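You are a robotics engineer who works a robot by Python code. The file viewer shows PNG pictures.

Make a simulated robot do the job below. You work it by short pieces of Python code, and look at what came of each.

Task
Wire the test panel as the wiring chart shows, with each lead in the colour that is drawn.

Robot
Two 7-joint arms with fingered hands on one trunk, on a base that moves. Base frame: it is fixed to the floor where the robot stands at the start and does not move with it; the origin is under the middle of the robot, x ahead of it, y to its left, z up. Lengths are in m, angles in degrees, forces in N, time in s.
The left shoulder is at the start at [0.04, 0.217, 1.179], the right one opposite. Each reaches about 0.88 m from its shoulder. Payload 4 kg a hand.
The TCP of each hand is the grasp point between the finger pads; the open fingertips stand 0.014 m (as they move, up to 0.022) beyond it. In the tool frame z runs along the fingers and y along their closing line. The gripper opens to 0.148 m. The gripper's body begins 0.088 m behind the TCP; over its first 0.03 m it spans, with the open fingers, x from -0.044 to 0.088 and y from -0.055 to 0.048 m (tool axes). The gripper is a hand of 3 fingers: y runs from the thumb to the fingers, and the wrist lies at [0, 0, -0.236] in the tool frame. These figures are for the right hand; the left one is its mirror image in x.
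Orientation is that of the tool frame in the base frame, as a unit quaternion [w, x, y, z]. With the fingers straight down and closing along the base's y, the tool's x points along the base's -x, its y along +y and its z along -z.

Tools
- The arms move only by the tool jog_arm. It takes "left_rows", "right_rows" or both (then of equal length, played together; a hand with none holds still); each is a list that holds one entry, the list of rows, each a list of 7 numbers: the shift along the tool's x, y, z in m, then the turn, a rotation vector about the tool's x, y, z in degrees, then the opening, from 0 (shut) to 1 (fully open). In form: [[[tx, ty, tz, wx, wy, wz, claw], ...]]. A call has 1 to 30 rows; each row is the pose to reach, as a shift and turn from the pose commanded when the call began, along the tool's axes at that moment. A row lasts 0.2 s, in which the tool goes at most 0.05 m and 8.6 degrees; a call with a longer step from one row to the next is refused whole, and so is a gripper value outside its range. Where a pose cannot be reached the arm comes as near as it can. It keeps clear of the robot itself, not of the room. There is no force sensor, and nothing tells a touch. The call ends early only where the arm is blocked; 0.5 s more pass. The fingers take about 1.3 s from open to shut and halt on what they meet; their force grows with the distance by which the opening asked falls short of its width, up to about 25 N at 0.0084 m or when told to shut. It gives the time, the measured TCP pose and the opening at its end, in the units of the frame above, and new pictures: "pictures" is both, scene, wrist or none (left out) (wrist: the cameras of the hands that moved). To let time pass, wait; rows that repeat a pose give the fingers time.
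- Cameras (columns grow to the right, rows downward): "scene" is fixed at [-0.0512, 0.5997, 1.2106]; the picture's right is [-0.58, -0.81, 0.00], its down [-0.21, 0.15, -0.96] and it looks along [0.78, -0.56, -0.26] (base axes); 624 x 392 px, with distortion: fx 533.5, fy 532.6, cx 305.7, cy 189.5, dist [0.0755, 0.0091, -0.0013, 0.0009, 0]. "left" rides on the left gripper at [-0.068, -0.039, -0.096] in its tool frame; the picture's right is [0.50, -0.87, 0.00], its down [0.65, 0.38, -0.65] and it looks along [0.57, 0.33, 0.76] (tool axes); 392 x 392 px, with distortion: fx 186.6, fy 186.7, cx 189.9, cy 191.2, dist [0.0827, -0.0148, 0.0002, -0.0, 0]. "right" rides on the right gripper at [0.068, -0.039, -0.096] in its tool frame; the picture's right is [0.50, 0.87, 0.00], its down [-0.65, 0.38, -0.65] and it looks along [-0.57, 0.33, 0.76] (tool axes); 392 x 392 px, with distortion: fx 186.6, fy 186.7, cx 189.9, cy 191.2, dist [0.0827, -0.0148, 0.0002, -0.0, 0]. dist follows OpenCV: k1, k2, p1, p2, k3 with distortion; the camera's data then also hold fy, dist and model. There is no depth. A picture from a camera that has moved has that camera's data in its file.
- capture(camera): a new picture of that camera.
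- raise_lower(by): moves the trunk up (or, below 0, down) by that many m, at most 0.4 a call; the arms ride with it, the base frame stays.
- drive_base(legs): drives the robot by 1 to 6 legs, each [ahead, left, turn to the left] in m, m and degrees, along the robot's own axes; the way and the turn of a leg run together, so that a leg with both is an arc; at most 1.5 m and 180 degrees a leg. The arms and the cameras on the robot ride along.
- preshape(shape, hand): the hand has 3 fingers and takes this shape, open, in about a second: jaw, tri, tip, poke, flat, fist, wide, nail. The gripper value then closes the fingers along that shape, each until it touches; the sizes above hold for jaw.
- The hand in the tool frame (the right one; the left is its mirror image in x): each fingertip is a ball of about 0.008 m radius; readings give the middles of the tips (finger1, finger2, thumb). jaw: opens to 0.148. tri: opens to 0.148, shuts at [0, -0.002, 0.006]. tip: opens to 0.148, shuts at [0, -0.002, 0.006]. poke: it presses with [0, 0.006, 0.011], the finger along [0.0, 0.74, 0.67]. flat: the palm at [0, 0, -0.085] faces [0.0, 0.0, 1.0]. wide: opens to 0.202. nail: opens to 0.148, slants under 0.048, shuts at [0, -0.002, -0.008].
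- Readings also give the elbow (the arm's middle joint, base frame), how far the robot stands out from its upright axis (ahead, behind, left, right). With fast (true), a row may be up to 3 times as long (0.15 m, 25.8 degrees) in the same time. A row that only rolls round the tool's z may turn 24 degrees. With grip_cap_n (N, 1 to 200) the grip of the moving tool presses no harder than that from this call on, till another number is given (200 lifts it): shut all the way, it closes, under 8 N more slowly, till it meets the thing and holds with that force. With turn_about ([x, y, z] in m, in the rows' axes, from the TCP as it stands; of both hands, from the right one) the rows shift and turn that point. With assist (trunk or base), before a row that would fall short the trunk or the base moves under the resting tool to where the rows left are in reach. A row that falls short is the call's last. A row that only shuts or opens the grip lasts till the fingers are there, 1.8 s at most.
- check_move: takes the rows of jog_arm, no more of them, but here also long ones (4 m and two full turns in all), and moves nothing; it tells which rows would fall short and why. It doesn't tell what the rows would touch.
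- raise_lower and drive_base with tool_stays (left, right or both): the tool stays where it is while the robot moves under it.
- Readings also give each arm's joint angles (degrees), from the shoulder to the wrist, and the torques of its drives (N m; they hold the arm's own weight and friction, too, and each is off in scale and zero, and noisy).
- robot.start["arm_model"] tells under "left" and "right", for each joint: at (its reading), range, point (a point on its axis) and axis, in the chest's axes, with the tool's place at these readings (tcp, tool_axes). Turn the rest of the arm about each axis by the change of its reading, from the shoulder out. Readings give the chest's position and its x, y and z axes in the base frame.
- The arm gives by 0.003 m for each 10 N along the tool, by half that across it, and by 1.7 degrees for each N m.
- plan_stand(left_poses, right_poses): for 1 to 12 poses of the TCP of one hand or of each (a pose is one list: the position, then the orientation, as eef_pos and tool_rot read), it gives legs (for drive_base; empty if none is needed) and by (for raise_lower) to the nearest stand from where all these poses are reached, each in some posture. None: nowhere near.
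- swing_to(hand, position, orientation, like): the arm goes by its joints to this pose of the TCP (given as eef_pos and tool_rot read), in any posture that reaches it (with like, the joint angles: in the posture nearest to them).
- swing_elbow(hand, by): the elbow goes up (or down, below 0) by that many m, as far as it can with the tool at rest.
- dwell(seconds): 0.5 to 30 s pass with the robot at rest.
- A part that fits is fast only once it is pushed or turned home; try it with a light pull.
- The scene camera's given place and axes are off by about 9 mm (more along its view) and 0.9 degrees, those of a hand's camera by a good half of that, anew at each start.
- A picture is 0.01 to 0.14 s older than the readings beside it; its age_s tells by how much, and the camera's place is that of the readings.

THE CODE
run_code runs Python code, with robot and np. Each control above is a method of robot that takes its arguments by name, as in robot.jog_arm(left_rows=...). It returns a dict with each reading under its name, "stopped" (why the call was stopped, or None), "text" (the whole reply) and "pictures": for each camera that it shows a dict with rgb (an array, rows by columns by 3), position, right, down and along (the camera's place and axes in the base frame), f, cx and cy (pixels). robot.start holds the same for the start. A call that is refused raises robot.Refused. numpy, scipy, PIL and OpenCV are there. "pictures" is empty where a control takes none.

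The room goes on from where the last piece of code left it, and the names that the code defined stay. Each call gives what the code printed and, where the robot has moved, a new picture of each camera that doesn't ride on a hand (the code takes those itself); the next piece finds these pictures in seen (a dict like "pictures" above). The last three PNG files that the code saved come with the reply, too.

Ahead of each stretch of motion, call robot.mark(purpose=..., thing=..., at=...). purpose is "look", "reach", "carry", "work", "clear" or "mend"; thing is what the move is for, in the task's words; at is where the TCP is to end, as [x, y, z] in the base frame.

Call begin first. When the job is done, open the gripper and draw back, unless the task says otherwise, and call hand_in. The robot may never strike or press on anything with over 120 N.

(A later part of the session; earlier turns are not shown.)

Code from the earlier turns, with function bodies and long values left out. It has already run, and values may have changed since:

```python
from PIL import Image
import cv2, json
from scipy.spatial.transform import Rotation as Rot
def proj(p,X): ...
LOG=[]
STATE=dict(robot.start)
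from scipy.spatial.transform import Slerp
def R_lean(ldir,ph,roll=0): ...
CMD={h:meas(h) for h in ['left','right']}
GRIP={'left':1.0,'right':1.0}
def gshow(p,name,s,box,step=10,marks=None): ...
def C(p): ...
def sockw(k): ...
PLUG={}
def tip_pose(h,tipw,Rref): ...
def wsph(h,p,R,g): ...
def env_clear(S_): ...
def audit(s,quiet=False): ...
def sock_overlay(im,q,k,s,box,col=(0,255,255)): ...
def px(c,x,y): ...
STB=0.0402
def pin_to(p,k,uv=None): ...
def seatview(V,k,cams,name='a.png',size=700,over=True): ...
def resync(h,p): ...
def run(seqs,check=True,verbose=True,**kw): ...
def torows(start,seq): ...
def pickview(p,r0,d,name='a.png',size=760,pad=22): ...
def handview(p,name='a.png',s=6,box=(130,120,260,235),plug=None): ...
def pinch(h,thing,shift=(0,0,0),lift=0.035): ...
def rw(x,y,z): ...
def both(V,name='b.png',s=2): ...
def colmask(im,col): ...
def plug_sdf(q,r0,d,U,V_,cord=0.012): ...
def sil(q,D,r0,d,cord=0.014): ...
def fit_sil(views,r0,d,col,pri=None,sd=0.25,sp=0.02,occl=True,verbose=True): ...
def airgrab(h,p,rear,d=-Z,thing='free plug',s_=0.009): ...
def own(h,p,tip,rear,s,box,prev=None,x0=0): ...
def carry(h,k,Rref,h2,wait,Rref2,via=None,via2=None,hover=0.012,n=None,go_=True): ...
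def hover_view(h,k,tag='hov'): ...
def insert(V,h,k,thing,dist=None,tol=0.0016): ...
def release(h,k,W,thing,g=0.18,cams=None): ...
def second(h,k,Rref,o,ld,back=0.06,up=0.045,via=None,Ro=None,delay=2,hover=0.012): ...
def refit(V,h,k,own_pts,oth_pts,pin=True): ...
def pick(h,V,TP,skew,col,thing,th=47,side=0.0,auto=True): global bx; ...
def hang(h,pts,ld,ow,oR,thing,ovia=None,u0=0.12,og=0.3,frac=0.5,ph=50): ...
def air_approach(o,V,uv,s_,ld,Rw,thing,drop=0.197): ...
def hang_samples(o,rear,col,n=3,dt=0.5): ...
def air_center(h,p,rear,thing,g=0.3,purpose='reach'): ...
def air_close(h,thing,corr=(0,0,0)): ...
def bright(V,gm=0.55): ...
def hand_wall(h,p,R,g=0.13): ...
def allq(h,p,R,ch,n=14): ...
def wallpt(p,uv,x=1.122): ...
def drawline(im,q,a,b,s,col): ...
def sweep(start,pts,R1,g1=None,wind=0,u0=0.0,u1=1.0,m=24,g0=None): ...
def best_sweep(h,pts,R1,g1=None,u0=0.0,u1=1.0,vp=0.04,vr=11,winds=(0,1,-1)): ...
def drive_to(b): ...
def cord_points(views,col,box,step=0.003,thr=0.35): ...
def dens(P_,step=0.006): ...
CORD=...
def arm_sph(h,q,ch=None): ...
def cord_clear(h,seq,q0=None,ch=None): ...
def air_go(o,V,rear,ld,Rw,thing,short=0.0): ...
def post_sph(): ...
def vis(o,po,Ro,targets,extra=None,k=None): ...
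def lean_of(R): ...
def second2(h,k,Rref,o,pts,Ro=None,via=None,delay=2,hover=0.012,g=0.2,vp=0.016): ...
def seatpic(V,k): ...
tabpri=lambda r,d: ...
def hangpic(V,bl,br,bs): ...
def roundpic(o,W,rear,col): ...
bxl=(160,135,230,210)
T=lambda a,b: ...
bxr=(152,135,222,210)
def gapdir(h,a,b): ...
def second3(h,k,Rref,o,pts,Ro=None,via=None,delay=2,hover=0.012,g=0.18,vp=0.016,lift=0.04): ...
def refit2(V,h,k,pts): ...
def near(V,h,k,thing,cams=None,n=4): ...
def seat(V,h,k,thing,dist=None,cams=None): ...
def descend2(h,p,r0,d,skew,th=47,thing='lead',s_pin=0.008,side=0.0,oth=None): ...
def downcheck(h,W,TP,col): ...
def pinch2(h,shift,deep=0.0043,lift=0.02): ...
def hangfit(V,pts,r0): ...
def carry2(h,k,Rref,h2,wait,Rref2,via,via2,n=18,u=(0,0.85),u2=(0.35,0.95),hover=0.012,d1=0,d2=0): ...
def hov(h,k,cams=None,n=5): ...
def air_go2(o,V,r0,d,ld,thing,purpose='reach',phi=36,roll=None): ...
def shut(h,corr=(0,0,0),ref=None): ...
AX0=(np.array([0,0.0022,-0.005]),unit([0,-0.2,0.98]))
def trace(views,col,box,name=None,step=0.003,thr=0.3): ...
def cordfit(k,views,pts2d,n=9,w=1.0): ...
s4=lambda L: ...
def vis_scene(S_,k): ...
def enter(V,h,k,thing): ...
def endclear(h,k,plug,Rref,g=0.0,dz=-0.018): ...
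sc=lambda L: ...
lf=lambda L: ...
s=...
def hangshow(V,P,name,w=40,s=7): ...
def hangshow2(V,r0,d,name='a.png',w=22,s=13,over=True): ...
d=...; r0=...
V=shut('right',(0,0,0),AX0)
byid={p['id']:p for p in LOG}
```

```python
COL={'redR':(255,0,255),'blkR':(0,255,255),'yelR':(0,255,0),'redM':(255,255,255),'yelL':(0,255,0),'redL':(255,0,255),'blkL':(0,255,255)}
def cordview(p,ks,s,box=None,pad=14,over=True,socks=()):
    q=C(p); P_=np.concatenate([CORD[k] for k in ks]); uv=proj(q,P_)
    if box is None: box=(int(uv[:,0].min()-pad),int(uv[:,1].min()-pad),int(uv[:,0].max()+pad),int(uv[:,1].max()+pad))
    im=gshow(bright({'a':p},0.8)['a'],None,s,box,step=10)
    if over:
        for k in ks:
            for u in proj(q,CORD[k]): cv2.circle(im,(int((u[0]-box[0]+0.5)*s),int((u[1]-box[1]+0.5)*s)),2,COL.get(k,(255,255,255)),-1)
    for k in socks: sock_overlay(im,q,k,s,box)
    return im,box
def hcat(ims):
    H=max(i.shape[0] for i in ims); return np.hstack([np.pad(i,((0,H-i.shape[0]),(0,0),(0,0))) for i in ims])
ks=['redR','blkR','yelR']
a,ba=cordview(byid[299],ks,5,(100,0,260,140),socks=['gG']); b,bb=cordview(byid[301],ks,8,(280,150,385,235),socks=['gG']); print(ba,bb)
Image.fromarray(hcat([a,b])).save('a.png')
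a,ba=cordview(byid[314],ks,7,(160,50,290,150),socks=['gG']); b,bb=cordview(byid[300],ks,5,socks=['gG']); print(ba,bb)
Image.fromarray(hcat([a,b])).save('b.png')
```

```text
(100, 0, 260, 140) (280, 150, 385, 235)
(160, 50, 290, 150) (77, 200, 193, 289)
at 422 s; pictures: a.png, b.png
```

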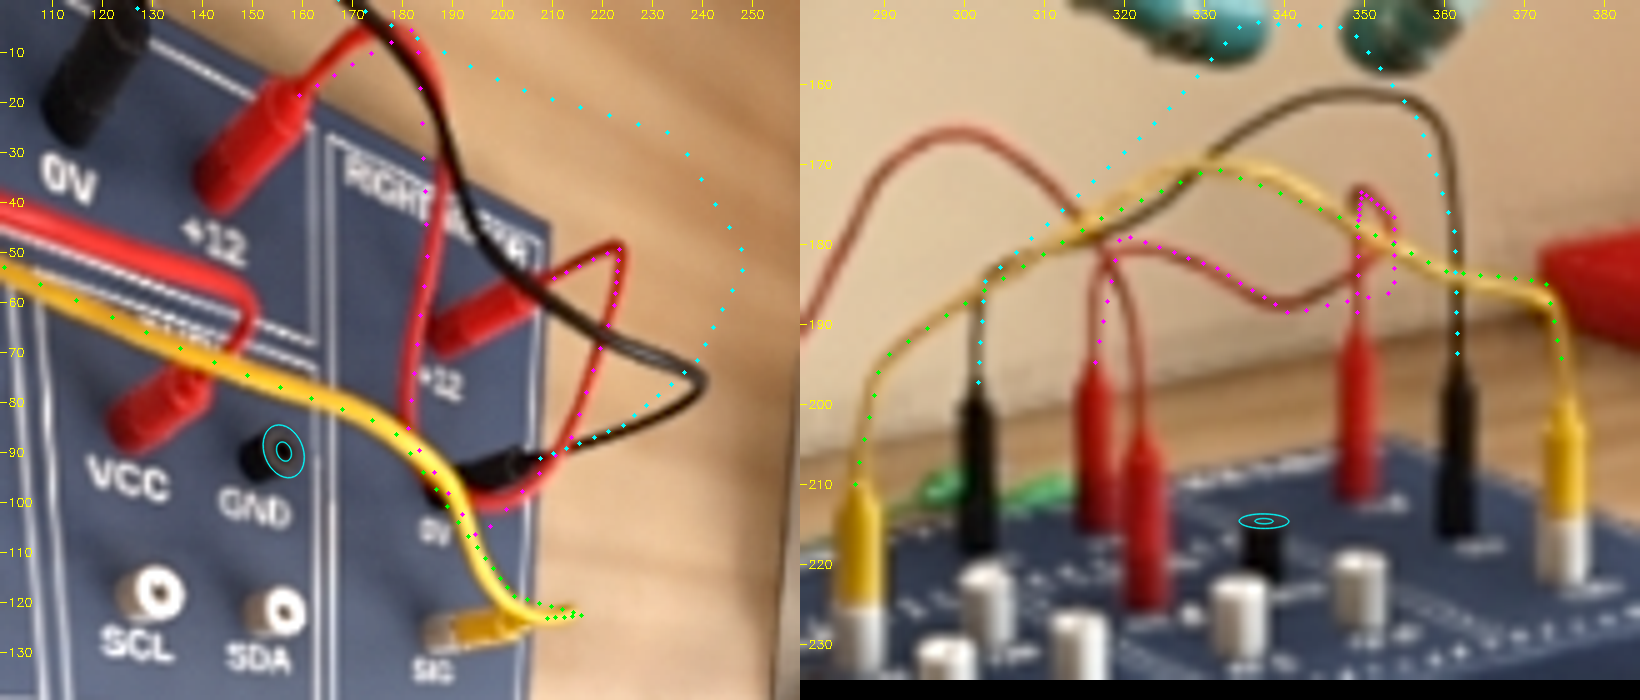

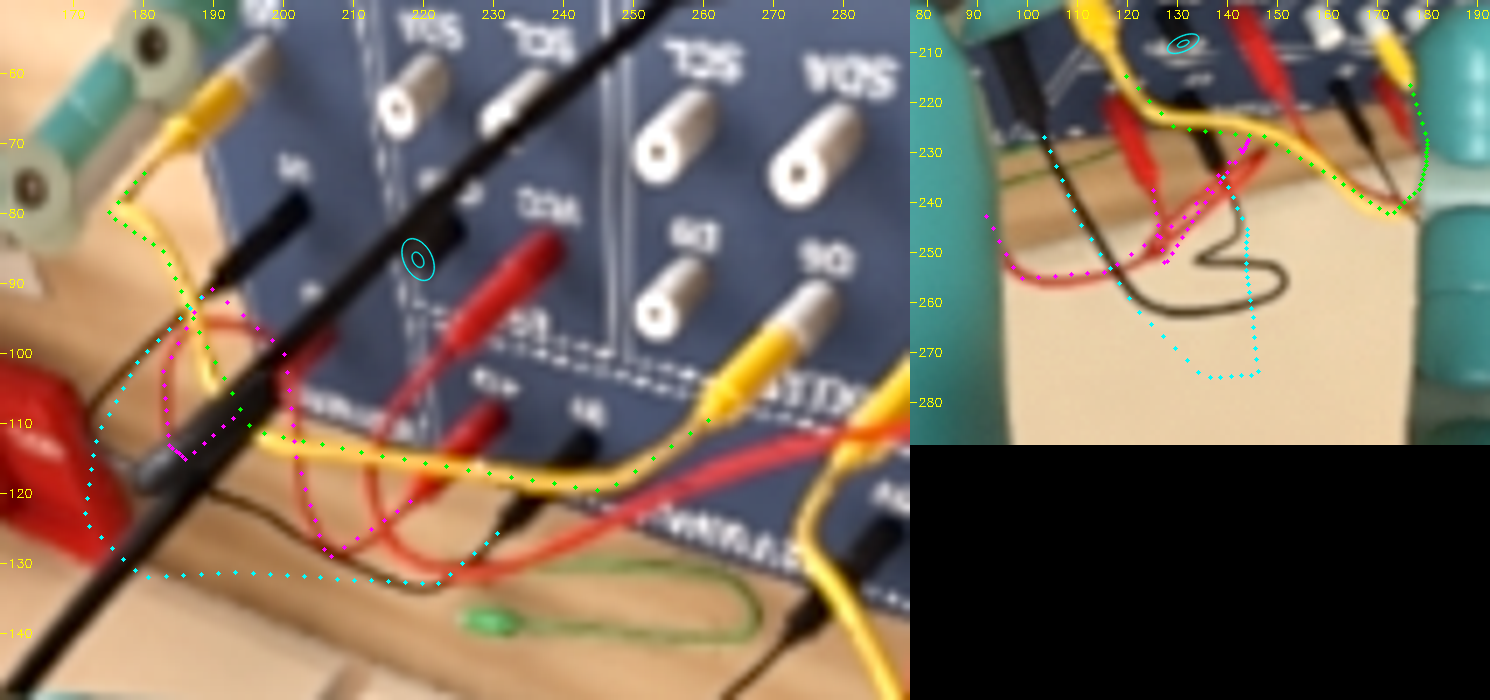

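```python
zz=lambda L,s,b,x0=0:[((x-x0)/s+b[0]-0.5,y/s+b[1]-0.5) for x,y in L]
cordfit('blkR',[C(byid[299]),C(byid[301]),C(byid[300])],[zz([(375,20),(430,85),(460,200),(510,275),(600,335),(700,378),(650,418),(570,445)],5,(100,0)),zz([(982,300),(1010,265),(1090,235),(1170,195),(1240,130),(1330,93),(1410,100),(1450,170),(1457,300)],8,(280,150),800),zz([(1070,190),(1120,275),(1170,313),(1250,305),(1285,280),(1240,262),(1197,260),(1240,230)],5,(77,200),910)])
def sync(keys,vp=0.02,vr=7.0,n=None):
    """keys: list of {hand:(p,R)}; both hands pass their keys together"""
    H=list(keys[0]); K=[{h:CMD[h] for h in H}]+keys
    d=[max(max(np.linalg.norm(b[h][0]-a[h][0])/b.get('vp',vp),np.degrees(Rot.from_matrix(a[h][1].T@b[h][1]).magnitude())/vr) for h in H if h!='vp') for a,b in zip(K,K[1:])]; H=[h for h in H if h!='vp']
    s=np.r_[0,np.cumsum(d)]; T=s[-1]; n=n or int(np.ceil(T+1.6))
    v=np.minimum(1,np.minimum((np.arange(n)+0.8)/1.8,(n-np.arange(n)-0.3)/1.8)); u=np.clip(np.cumsum(v)/v.sum()*T,0,T); out={}
    for h in H:
        sl=Slerp(s,Rot.from_matrix([k[h][1] for k in K])); Pp=np.array([k[h][0] for k in K]); f=lambda x: np.array([np.interp(x,s,Pp[:,i]) for i in range(3)])
        out[h]=[((lambda w:(f(x-w)+f(x-w/2)+f(x)+f(x+w/2)+f(x+w))/5)(min(0.9,x,T-x)),sl(x).as_matrix(),GRIP[h]) for x in u]
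    return out
def mixR(A,B,u): return Slerp([0,1],Rot.from_matrix([A,B]))(u).as_matrix()
def tp(h,tipw,R): r0,d=PLUG[h]; return (np.array(tipw)-R@(r0+STB*d),R)
def rears(s): 
    f=lambda h,x:x[0]+x[1]@(PLUG[h][0]-0.007*PLUG[h][1]); return np.array([np.linalg.norm(f('left',a)-f('right',b)) for a,b in zip(s['left'],s['right'])])
def plugcord(h,seq):
    out={}
    for i,x in enumerate(seq):
        P_=x[0]+(PLUG[h][0]+np.linspace(0.02,0.042,5)[:,None]*PLUG[h][1])@x[1].T
        for k,Q_ in CORD.items():
            D=np.linalg.norm(P_[:,None]-Q_[None],axis=2).min()
            if D<0.03 and (k not in out or D<out[k][0]): out[k]=(round(float(D),3),i)
    print(h,'plug-cord',out)
RL1=tip_pose('left',sockw('GND'),R_lean(122,45))[1]; RR1=tip_pose('right',sockw('gG'),R_lean(250,16,0))[1]; RL0,RR0=CMD['left'][1],CMD['right'][1]
print(lean_of(RL1),lean_of(RR1)%360)
gL,gR=sockw('GND'),sockw('gG')
tl=[(0.715,0.095,1.075),(0.755,0.062,1.01),(0.770,0.052,0.965),gL+[-0.026,0,0.068],gL+[-0.020,0,0.034],gL+[0,0,0.012]]
tr=[(0.72,-0.02,0.975),(0.785,-0.088,0.992),(0.830,-0.108,0.975),gR+[0,0.015,0.072],gR+[0,0.014,0.038],gR+[0,0,0.015]]
ul=[0.3,0.7,1,1,1,1]; ur=[0.15,0.55,0.9,1,1,1]; vv=[0.028,0.026,0.022,0.018,0.015,0.012]
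keys=[{'left':tp('left',a,mixR(RL0,RL1,u1)),'right':tp('right',b,mixR(RR0,RR1,u2)),'vp':v} for a,b,u1,u2,v in zip(tl,tr,ul,ur,vv)]
s=sync(keys); audit(s)
for h in s: cord_clear(h,s[h]); plugcord(h,s[h])
print(rears(s).round(3)); print([gapdir('right',a,b) for a,b in zip(s['right'][::2],s['left'][::2])])
for h in s: print(h,env_clear(wsph(h,s[h][-1][0]-[0,0,0.031],s[h][-1][1],0)),env_clear(wsph(h,s[h][-1][0]-[0,0,0.03],s[h][-1][1],0.2)))
print(vis('right',*s['right'][-1][:2],[gL,gL+[0,0,0.014]],wsph('left',*s['left'][-1]),'GND'),vis('left',*s['left'][-1][:2],[gR,gR+[0,0,0.014]],wsph('right',*s['right'][-1]),'gG'))
```

```text
blkR [[0.903, -0.079, 0.89], [0.903, -0.085, 0.921], [0.892, -0.119, 0.935], [0.858, -0.121, 0.951], [0.832, -0.131, 0.972], [0.831, -0.166, 0.981], [0.831, -0.191, 0.959], [0.833, -0.196, 0.925], [0.833, -0.198, 0.894]] 30.2
126.95865938782619 250.1469626939022
Traceback (most recent call last):
  File "code236", line 32, in <module>
    s=sync(keys); audit(s)
  File "code236", line 5, in sync
    H=list(keys[0]); K=[{h:CMD[h] for h in H}]+keys
                           ~~~^^^
KeyError: 'vp'
at 422 s; pictures: none, as the robot has not moved
```

```python
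def sync(keys,vp=0.02,vr=7.0,n=None):
    """keys: list of {hand:(p,R)}; both hands pass their keys together"""
    H=[h for h in keys[0] if h!='vp']; K=[{h:CMD[h] for h in H}]+keys
    d=[max(max(np.linalg.norm(b[h][0]-a[h][0])/b.get('vp',vp),np.degrees(Rot.from_matrix(a[h][1].T@b[h][1]).magnitude())/vr,1e-3) for h in H) for a,b in zip(K,K[1:])]
    s=np.r_[0,np.cumsum(d)]; T=s[-1]; n=n or int(np.ceil(T+1.6))
    v=np.minimum(1,np.minimum((np.arange(n)+0.8)/1.8,(n-np.arange(n)-0.3)/1.8)); u=np.clip(np.cumsum(v)/v.sum()*T,0,T); out={}
    for h in H:
        sl=Slerp(s,Rot.from_matrix([k[h][1] for k in K])); Pp=np.array([k[h][0] for k in K]); f=lambda x: np.array([np.interp(x,s,Pp[:,i]) for i in range(3)])
        out[h]=[((lambda w:(f(x-w)+f(x-w/2)+f(x)+f(x+w/2)+f(x+w))/5)(min(0.9,x,T-x)),sl(x).as_matrix(),GRIP[h]) for x in u]
    return out
def review(s,kl,kr):
    audit(s)
    for h in s: cord_clear(h,s[h]); plugcord(h,s[h])
    print('rear sep',rears(s).round(3))
    for h,o in (('left','right'),('right','left')):
        if PLUG[h][1][2]>0.9: print(h,'gap',[gapdir(h,a,b) for a,b in zip(s[h][::2],s[o][::2])])
    for h in s: print(h,'seated',env_clear(wsph(h,s[h][-1][0]-[0,0,0.031],s[h][-1][1],0)),'opened',env_clear(wsph(h,s[h][-1][0]-[0,0,0.03],s[h][-1][1],0.2)))
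    gL,gR=sockw(kl),sockw(kr)
    print('views',vis('right',*s['right'][-1][:2],[gL,gL+[0,0,0.014]],wsph('left',*s['left'][-1]),kl),vis('left',*s['left'][-1][:2],[gR,gR+[0,0,0.014]],wsph('right',*s['right'][-1]),kr))
RL1=tip_pose('left',sockw('GND'),R_lean(118,45))[1]
keys=[{'left':tp('left',a,mixR(RL0,RL1,u1)),'right':tp('right',b,mixR(RR0,RR1,u2)),'vp':v} for a,b,u1,u2,v in zip(tl,tr,ul,ur,vv)]
s=sync(keys); review(s,'GND','gG'); print(lean_of(RL1))
```

```text
rows 19 hand-hand 0.066 at 0 tcp sep max 0.187
  left env (0.0033, '5V', 18) ik 0.0 [  52.   42.  -57.  100. -125.   63.  144.]
  right env (0.021, 'gV', 18) ik 0.0 [  88.   21.  -98.   71. -105.   78.  136.]
left cords {'redL': (0.089, 18, 4), 'blkL': (0.057, 18, 6), 'redR': (0.17, 18, 10), 'blkR': (0.158, 18, 0), 'yelL': (0.022, 18, 3), 'yelR': (0.053, 18, 0), 'redM': (-0.006, 16, 3)}
left plug-cord {'redM': (0.025, 13)}
right cords {'redL': (0.186, 15, 12), 'blkL': (0.144, 14, 12), 'redR': (-0.006, 16, 23), 'blkR': (-0.012, 18, 27), 'yelL': (0.14, 1, 12), 'yelR': (-0.008, 14, 4), 'redM': (0.016, 15, 0)}
right plug-cord {'yelR': (0.017, 9), 'blkR': (0.02, 11), 'redR': (0.016, 15), 'redM': (0.027, 14)}
rear sep [0.161 0.157 0.157 0.159 0.16  0.158 0.157 0.159 0.163 0.168 0.171 0.171 0.171 0.17  0.17  0.17  0.173 0.176 0.177]
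right gap [(-113, 55, 0.158), (-116, 72, 0.156), (-121, 87, 0.163), (-132, 100, 0.162), (-145, 108, 0.171), (-159, 108, 0.18), (-162, 105, 0.18), (-161, 105, 0.179), (-157, 105, 0.182), (-153, 106, 0.187)]
left seated {'tab': 0.0481, 'wall': 0.2858, 'GND': -0.0011} opened {'tab': 0.0419, 'wall': 0.281, 'panel': 0.0027}
right seated {'tab': 0.0606, 'wall': 0.2307, 'gG': 0.004} opened {'tab': 0.0583, 'wall': 0.2255, 'gG': 0.0093}
views [(0.021, 44, 0.25), (0.016, 45, 0.25)] [(0.018, 32, 0.29), (0.018, 32, 0.28)]
122.9586593878262
at 422 s; pictures: none, as the robot has not moved
```

```python
def dplug(S_,k):
    w=sockw(k); out=[]
    for r,top in ((0.0062,0.026),(0.0035,0.034)):
        out.append(np.hypot(np.maximum(np.linalg.norm(S_[:,:2]-w[:2],axis=1)-r,0),np.maximum(S_[:,2]-w[2]-top,0))-S_[:,3])
    D=np.minimum(*out); return round(float(D.min())*1000,1),int(D.argmin())
for ld in (114,118,122,126,130):
    p,R=tip_pose('left',sockw('GND'),R_lean(ld,45))
    print(round(lean_of(R)),[dplug(wsph('left',p+[0,0,dz],R,0),'5V') for dz in (0.012,0,-0.008,-0.016)],[dplug(wsph('left',p+[0,0,-0.015],R,g),'5V') for g in (0.1,0.15,0.2)],[dplug(wsph('left',p+[0,0,-0.015],R,0.2),k) for k in ('D5','SDA')])
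```

```text
119 [(2.7, 21), (1.0, 21), (1.0, 21), (1.0, 21)] [(1.3, 20), (0.9, 20), (0.8, 20)] [(12.2, 1), (19.0, 9)]
123 [(5.0, 21), (3.6, 21), (3.6, 21), (3.6, 21)] [(3.6, 20), (3.3, 20), (3.4, 20)] [(13.5, 1), (17.6, 9)]
127 [(7.4, 21), (6.3, 21), (6.3, 21), (6.3, 21)] [(5.9, 20), (5.8, 20), (5.9, 20)] [(14.9, 1), (16.2, 9)]
131 [(9.5, 20), (8.4, 20), (8.4, 20), (7.1, 4)] [(8.2, 20), (8.2, 20), (8.2, 19)] [(16.2, 0), (14.8, 9)]
135 [(11.5, 20), (10.5, 20), (9.8, 3), (5.7, 4)] [(8.3, 4), (9.7, 3), (10.2, 19)] [(17.4, 0), (13.5, 9)]
at 422 s; pictures: none, as the robot has not moved
```

```python
RL1=tip_pose('left',sockw('GND'),R_lean(121,45))[1]
keys=[{'left':tp('left',a,mixR(RL0,RL1,u1)),'right':tp('right',b,mixR(RR0,RR1,u2)),'vp':v} for a,b,u1,u2,v in zip(tl,tr,ul,ur,vv)]
s=sync(keys); audit(s)
t=robot.check_move(**{h+'_rows':[torows(CMD[h],s[h]+[(s[h][-1][0]-[0,0,0.038],s[h][-1][1],0)])] for h in s})['text']; print(t[:300])
assert t.startswith('every row')
robot.mark(purpose='carry',thing='black lead',at=list(s['left'][-1][0]))
run(s); V=hov('left','GND',('left','right','scene'))
```

```text
rows 19 hand-hand 0.066 at 0 tcp sep max 0.187
  left env (0.0053, '5V', 18) ik 0.0 [  48.   40.  -51.  102. -132.   68.  147.]
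  right env (0.021, 'gV', 18) ik 0.0 [  88.   21.  -98.   71. -105.   78.  136.]
every row is in reach
left fingertips at the last pose, as now bent (base frame): [[0.786, 0.047, 0.862], [0.803, 0.058, 0.862], [0.791, 0.058, 0.86]]
right fingertips at the last pose, as now bent (base frame): [[0.825, -0.12, 0.87], [0.843, -0.126, 0.87], [0.829, -0.137, 0.865]]
left t 427.4 pos [0.792  0.0547 0.8997] err mm [-0.5 -1.1 -1.2] deg [ 0.2  0.1 -0.1] gap 0.0121 
   q [65.5, 46.6, -78.5, 103.2, -121.8, 48.1, 162.1] tips [[-0.0088, 0.0019, 0.0039], [0.0099, 0.0013, 0.0025], [0.0002, -0.0043, 0.0006]]
right t 427.4 pos [ 0.8312 -0.1273  0.9091] err mm [-0.2 -0.5  1.4] deg [ 0.  -0.2 -0.4] gap 0.016 
   q [100.6, 17.4, -123.4, 72.9, -78.0, 58.3, 138.6] tips [[0.0104, 0.0051, 0.0028], [-0.0103, 0.005, 0.0028], [0.0001, -0.0094, 0.0031]]
lock 320 left lines 143 socks ['D9', 'SDA', 'gSDA'] med 0.09 dp [-0.4  0.5 -0.1] [-0.01  0.   -0.04]
   cam pose - CMD [-0.1 -0.8 -0.8]
lock 321 right lines 172 socks ['SDA', 'SCL', 'gSCL', 'gSDA'] med 0.11 dp [-0.7  0.4  1. ] [-0.04  0.03 -0.05]
   cam pose - CMD [ 0.4 -0.2  1. ]
tip ball - hole (mm) [-0.15 -0.76 11.21] tilt [-0.1  0.1]
{'left': (8, (159, 128, 233, 202), 0), 'right': (7, (349, 90, 431, 172), 600), 'scene': (13, (257, 196, 303, 242), 1200)}
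{'left': (8, (159, 128, 233, 202), 0), 'right': (7, (349, 90, 431, 172), 600), 'scene': (13, (257, 196, 303, 242), 1200)}
at 428 s; pictures: scene, b.png, a.png, c.png
```

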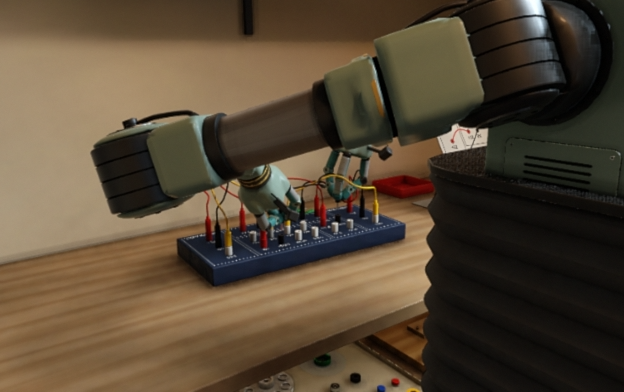

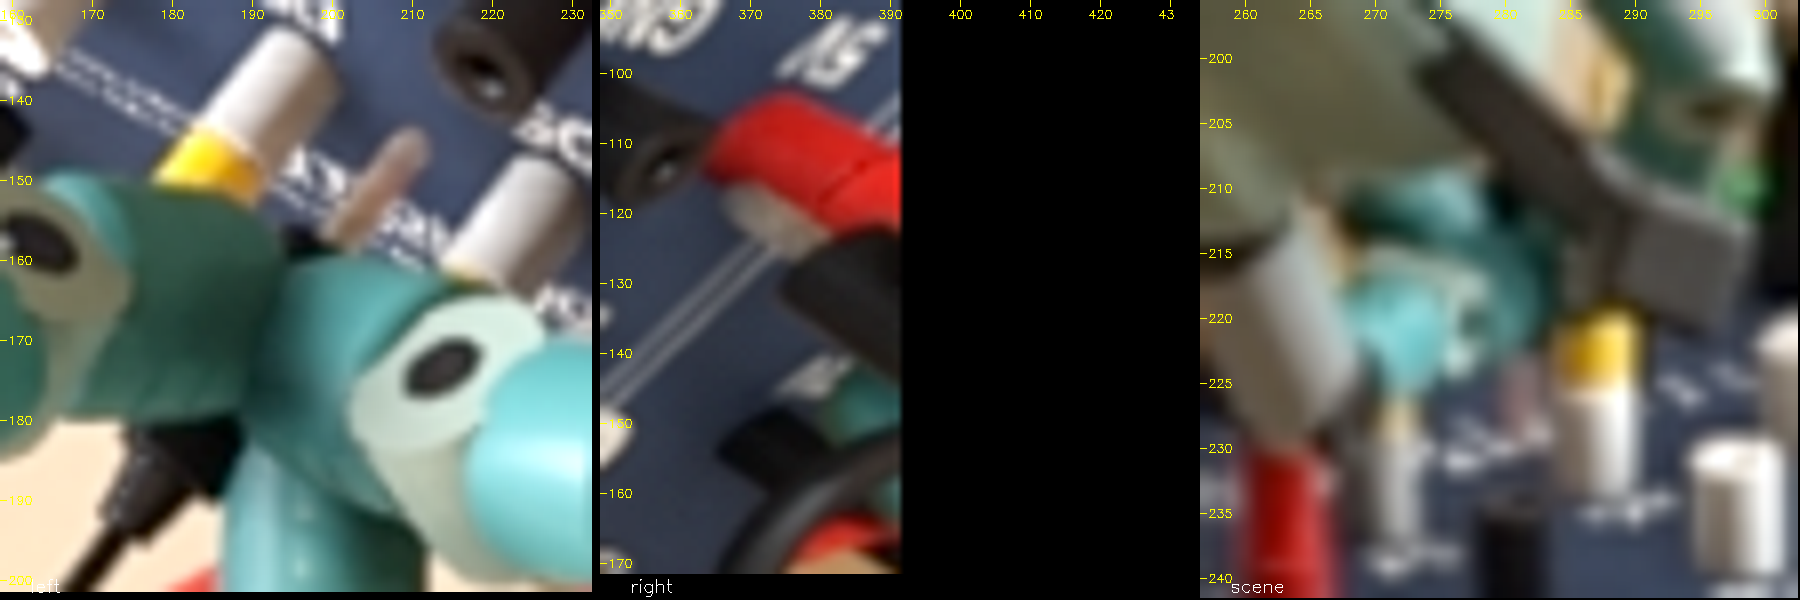

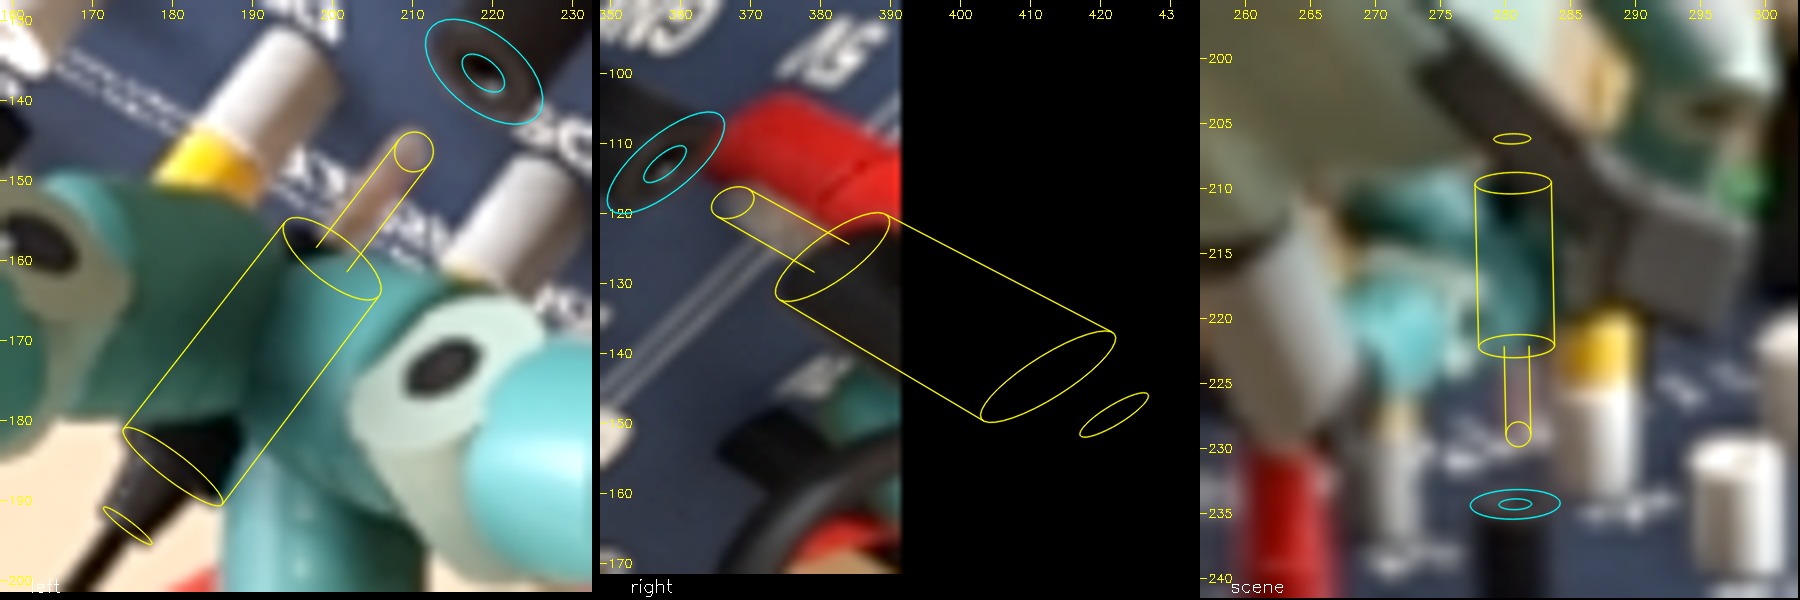

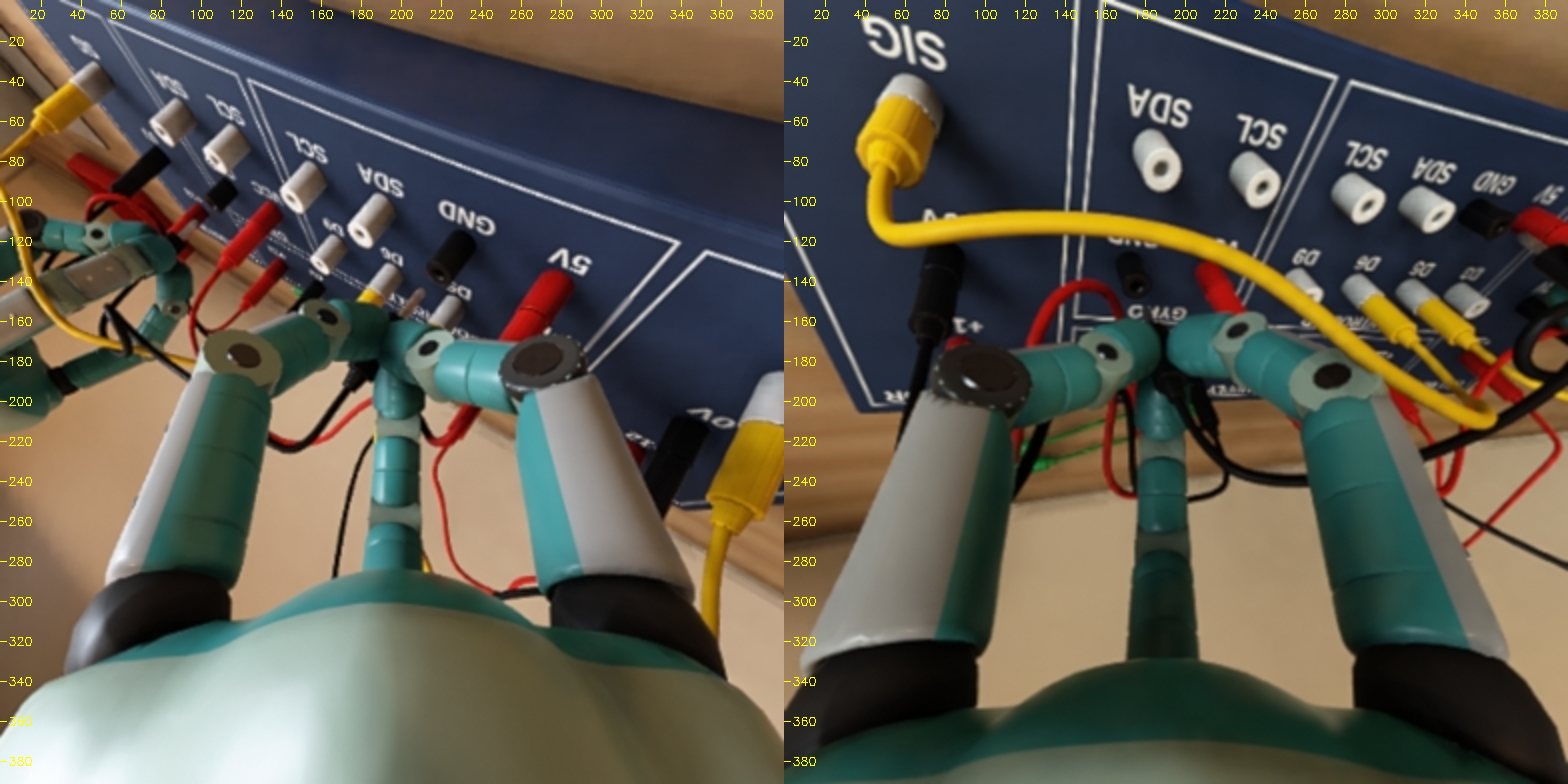

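```python
resync('left',V['left']); resync('right',V['right'])
pin_to(V['left'],'GND',np.array(px('left',484,74)))
refit2(V,'left','GND',{'left':{'tip':(409,149),'rear':(170,466),'relief':(124,527)},'right':{'tip':(741,205),'front':(836,264)},'scene':{'axis':(1520,385)}})
V=near(V,'left','GND','black plug',('left','right'))
```

```text
left socket residual [-0. -0.]
rear [ 1.2 13.5  0.7] d [-0.105 -0.727  0.679] phi 47.3 tipball [ -3.  -15.7  27.9] sd 0.22 res [ 0.3  1.6 -0.5  1.2 -0.2  0.8 -1.3 -2.1 -0.4 -1.4 -0.2 -1.3  0.4 -0.3 -0.2 -0.2  0.2  0.3 -0. ]
tip ball - hole (mm) [-0.66 -0.94 11.74] tilt [-1.4  0.5]
lock 323 left lines 128 socks ['D9', 'gSCL'] med 0.07 dp [-0.1  0.3 -1.1] [0.   0.02 0.02]
   cam pose - CMD [0.4 0.4 0.7]
lock 324 right lines 171 socks ['SDA', 'SCL', 'gSCL', 'gSDA'] med 0.11 dp [-0.7  0.4  0.9] [-0.04  0.03 -0.05]
   cam pose - CMD [-0.1  0.   0. ]
tip ball - hole (mm) [0.39 0.42 4.26] tilt [-0.2 -0.4]
   tq [15.97, 3.67, 5.32, 1.71, 0.02, -0.1, -0.01]
{'left': (10, (157, 133, 227, 203), 0), 'right': (9, (348, 91, 422, 165), 700), 'scene': (13, (257, 196, 303, 242), 1200)}
{'left': (10, (157, 133, 227, 203), 0), 'right': (9, (348, 91, 422, 165), 700), 'scene': (13, (257, 196, 303, 242), 1200)}
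at 429 s; pictures: scene, b.png, a.png
```

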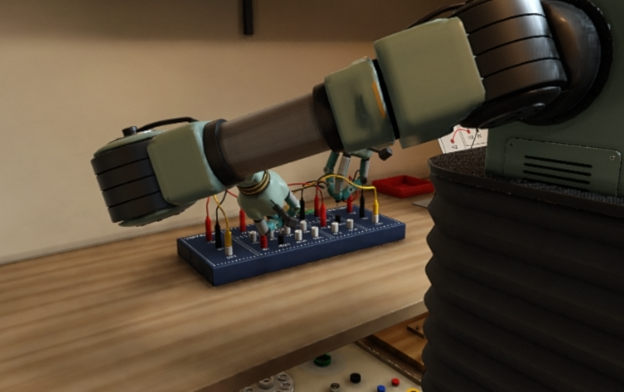

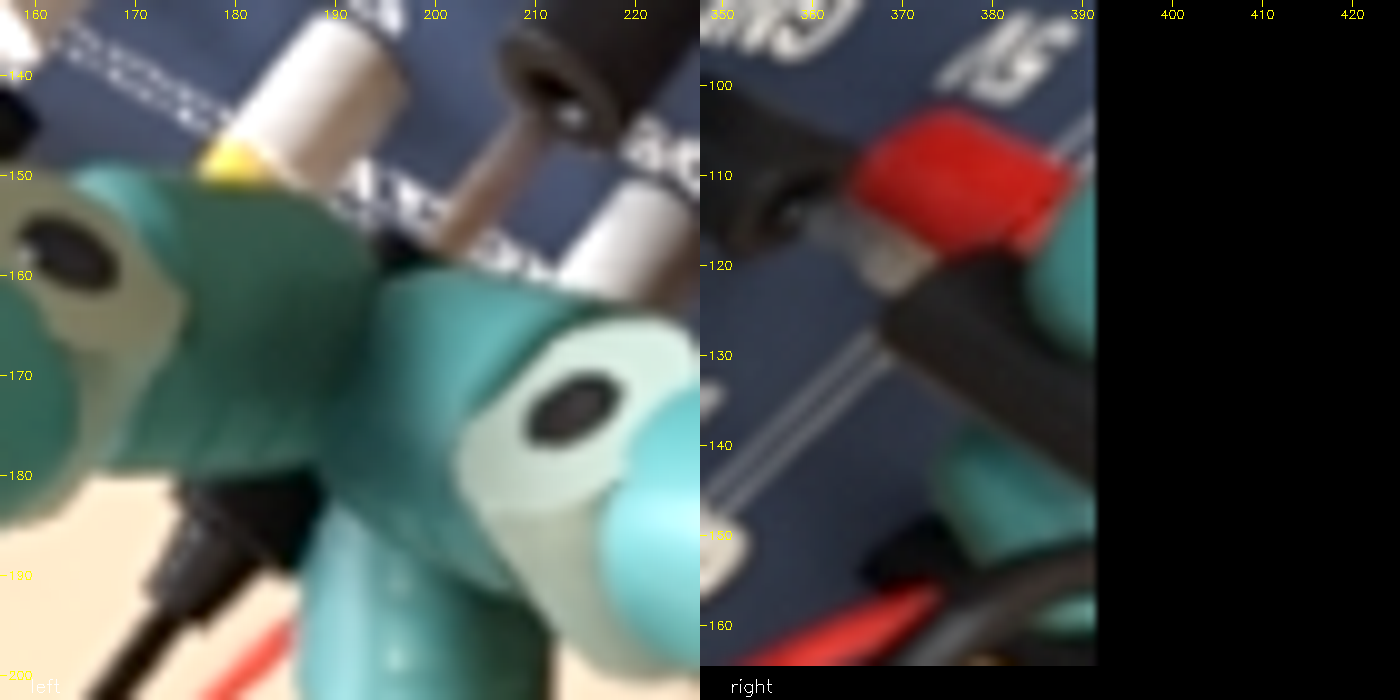

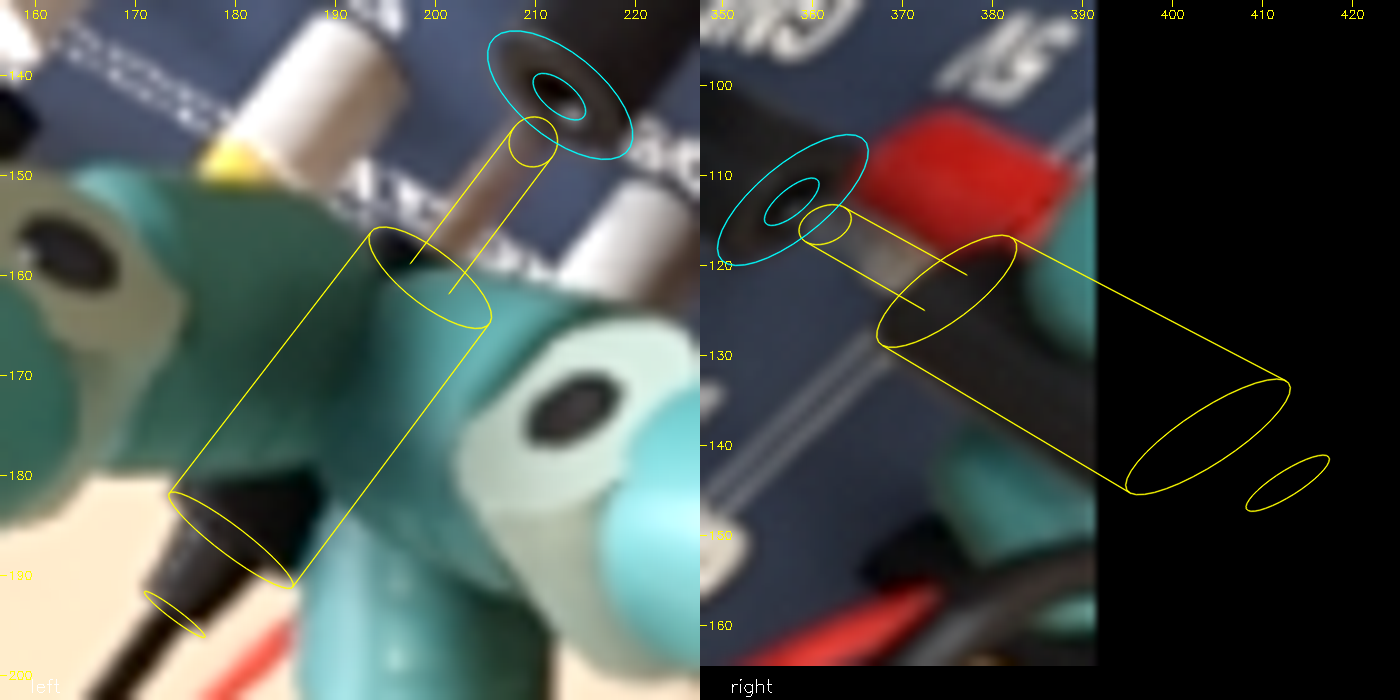

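```python
W,ok=seat(V,'left','GND','black plug',dist=0.0235,cams=('left','right')); print(ok)
```

```text
tip ball - hole (mm) [0.39 0.42 4.26] tilt [-0.2 -0.4]
lock 325 left lines 119 socks ['D9'] med 0.08 dp [-0.1  0.1 -0.2] [-0.03  0.01  0.01]
   cam pose - CMD [-0.3  0.3  2. ]
tip ball - hole (mm) [-0.64 -0.07 -2.71] tilt [-0.1 -0.4]
   tips [[-0.0092, 0.0029, 0.0041], [0.0103, 0.0011, 0.0038], [-0.0003, -0.0037, 0.0005]] tq [13.51, 3.23, 3.85, 1.43, 0.1, 0.31, 0.01]
lock 326 left lines 109 socks ['SCL', 'gSCL', 'gSDA'] med 0.08 dp [ 0.3 -0.2 -0. ] [-0.    0.03 -0.13]
   cam pose - CMD [-0.3  1.4 11.8]
lock 327 right lines 168 socks ['SDA', 'SCL', 'gSCL', 'gSDA'] med 0.11 dp [-0.6  0.1 -0.5] [-0.02  0.08 -0.09]
   cam pose - CMD [-1.5  0.3  0.9]
tip ball - hole (mm) [ -0.19   0.76 -16.24] tilt [ 0.7 -0.8]
   tips [[-0.0091, 0.0052, 0.0034], [0.0099, 0.002, 0.0045], [0.0, -0.0014, -0.0004]] tq [6.37, 2.18, 0.1, -1.01, 0.11, 2.13, 0.01]
{'left': (9, (158, 137, 224, 203), 0), 'right': (9, (334, 87, 396, 149), 600), 'scene': (13, (257, 196, 303, 242), 1200)}
give [-0.3  1.4 11.8]
True
at 433 s; pictures: scene, a.png
```

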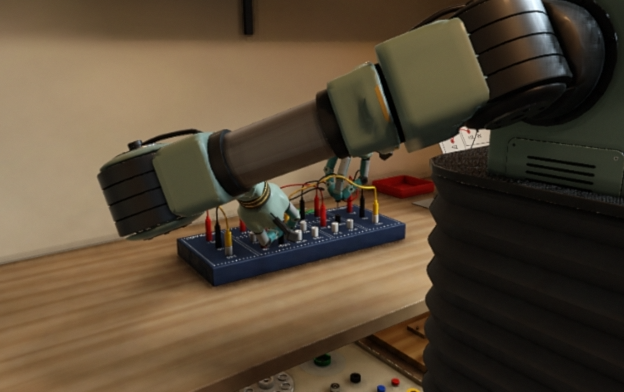

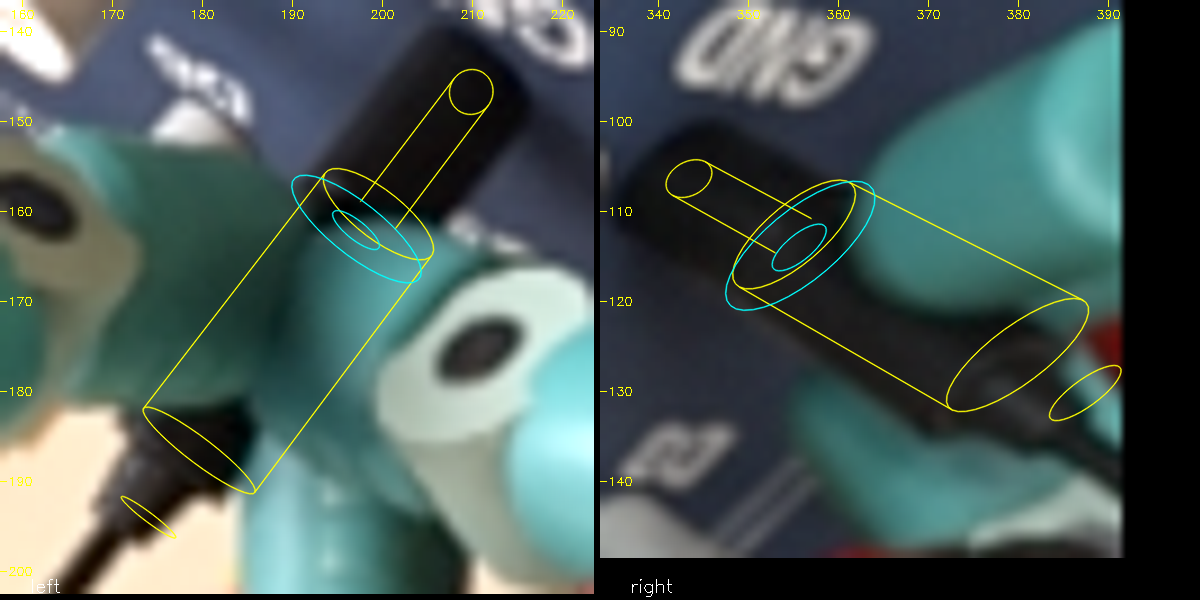

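```python
V=release('left','GND',W,'black plug',0.2,('left','right')); print(STATE['left_fingertips'])
sp=np.hstack([seatview(bright(V,0.6),'GND',['left','right'],None,size=420),seatview(bright(V,0.6),'GND',['left','right'],None,size=420,over=False)])
V=hov('right','gG',('right','left','scene')); Image.fromarray(sp).save('b.png')
```

```text
lock 328 left lines 130 socks ['SCL', 'gSCL', 'gSDA'] med 0.08 dp [-0.6  0.9 -0.6] [-0.03  0.04  0.03]
   cam pose - CMD [-0.5  0.6  0.7]
lock 329 right lines 166 socks ['SDA', 'SCL', 'gSCL', 'gSDA'] med 0.09 dp [0.7 1.6 1.1] [0.02 0.   0.01]
   cam pose - CMD [-0.1 -0.   0.2]
[[-0.0196, 0.0108, 0.0061], [0.0226, 0.0154, 0.0067], [-0.0001, -0.0231, 0.0059]]
lock 330 right lines 167 socks ['SDA', 'SCL', 'gSCL', 'gSDA'] med 0.1 dp [0.7 1.6 1.1] [ 0.02 -0.    0.01]
   cam pose - CMD [-0.1 -0.   0.2]
lock 331 left lines 130 socks ['SCL', 'gSCL', 'gSDA'] med 0.09 dp [-0.6  0.9 -0.6] [-0.03  0.04  0.03]
   cam pose - CMD [ 0. -0. -0.]
tip ball - hole (mm) [ 0.36 -0.24 16.2 ] tilt [ 0.1 -0. ]
{'right': (8, (148, 134, 222, 208), 0), 'left': (10, (45, 105, 101, 161), 600), 'scene': (13, (315, 178, 359, 222), 1200)}
{'right': (8, (148, 134, 222, 208), 0), 'left': (10, (45, 105, 101, 161), 600), 'scene': (13, (315, 178, 359, 222), 1200)}
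at 435 s; pictures: scene, a.png, c.png, b.png
```

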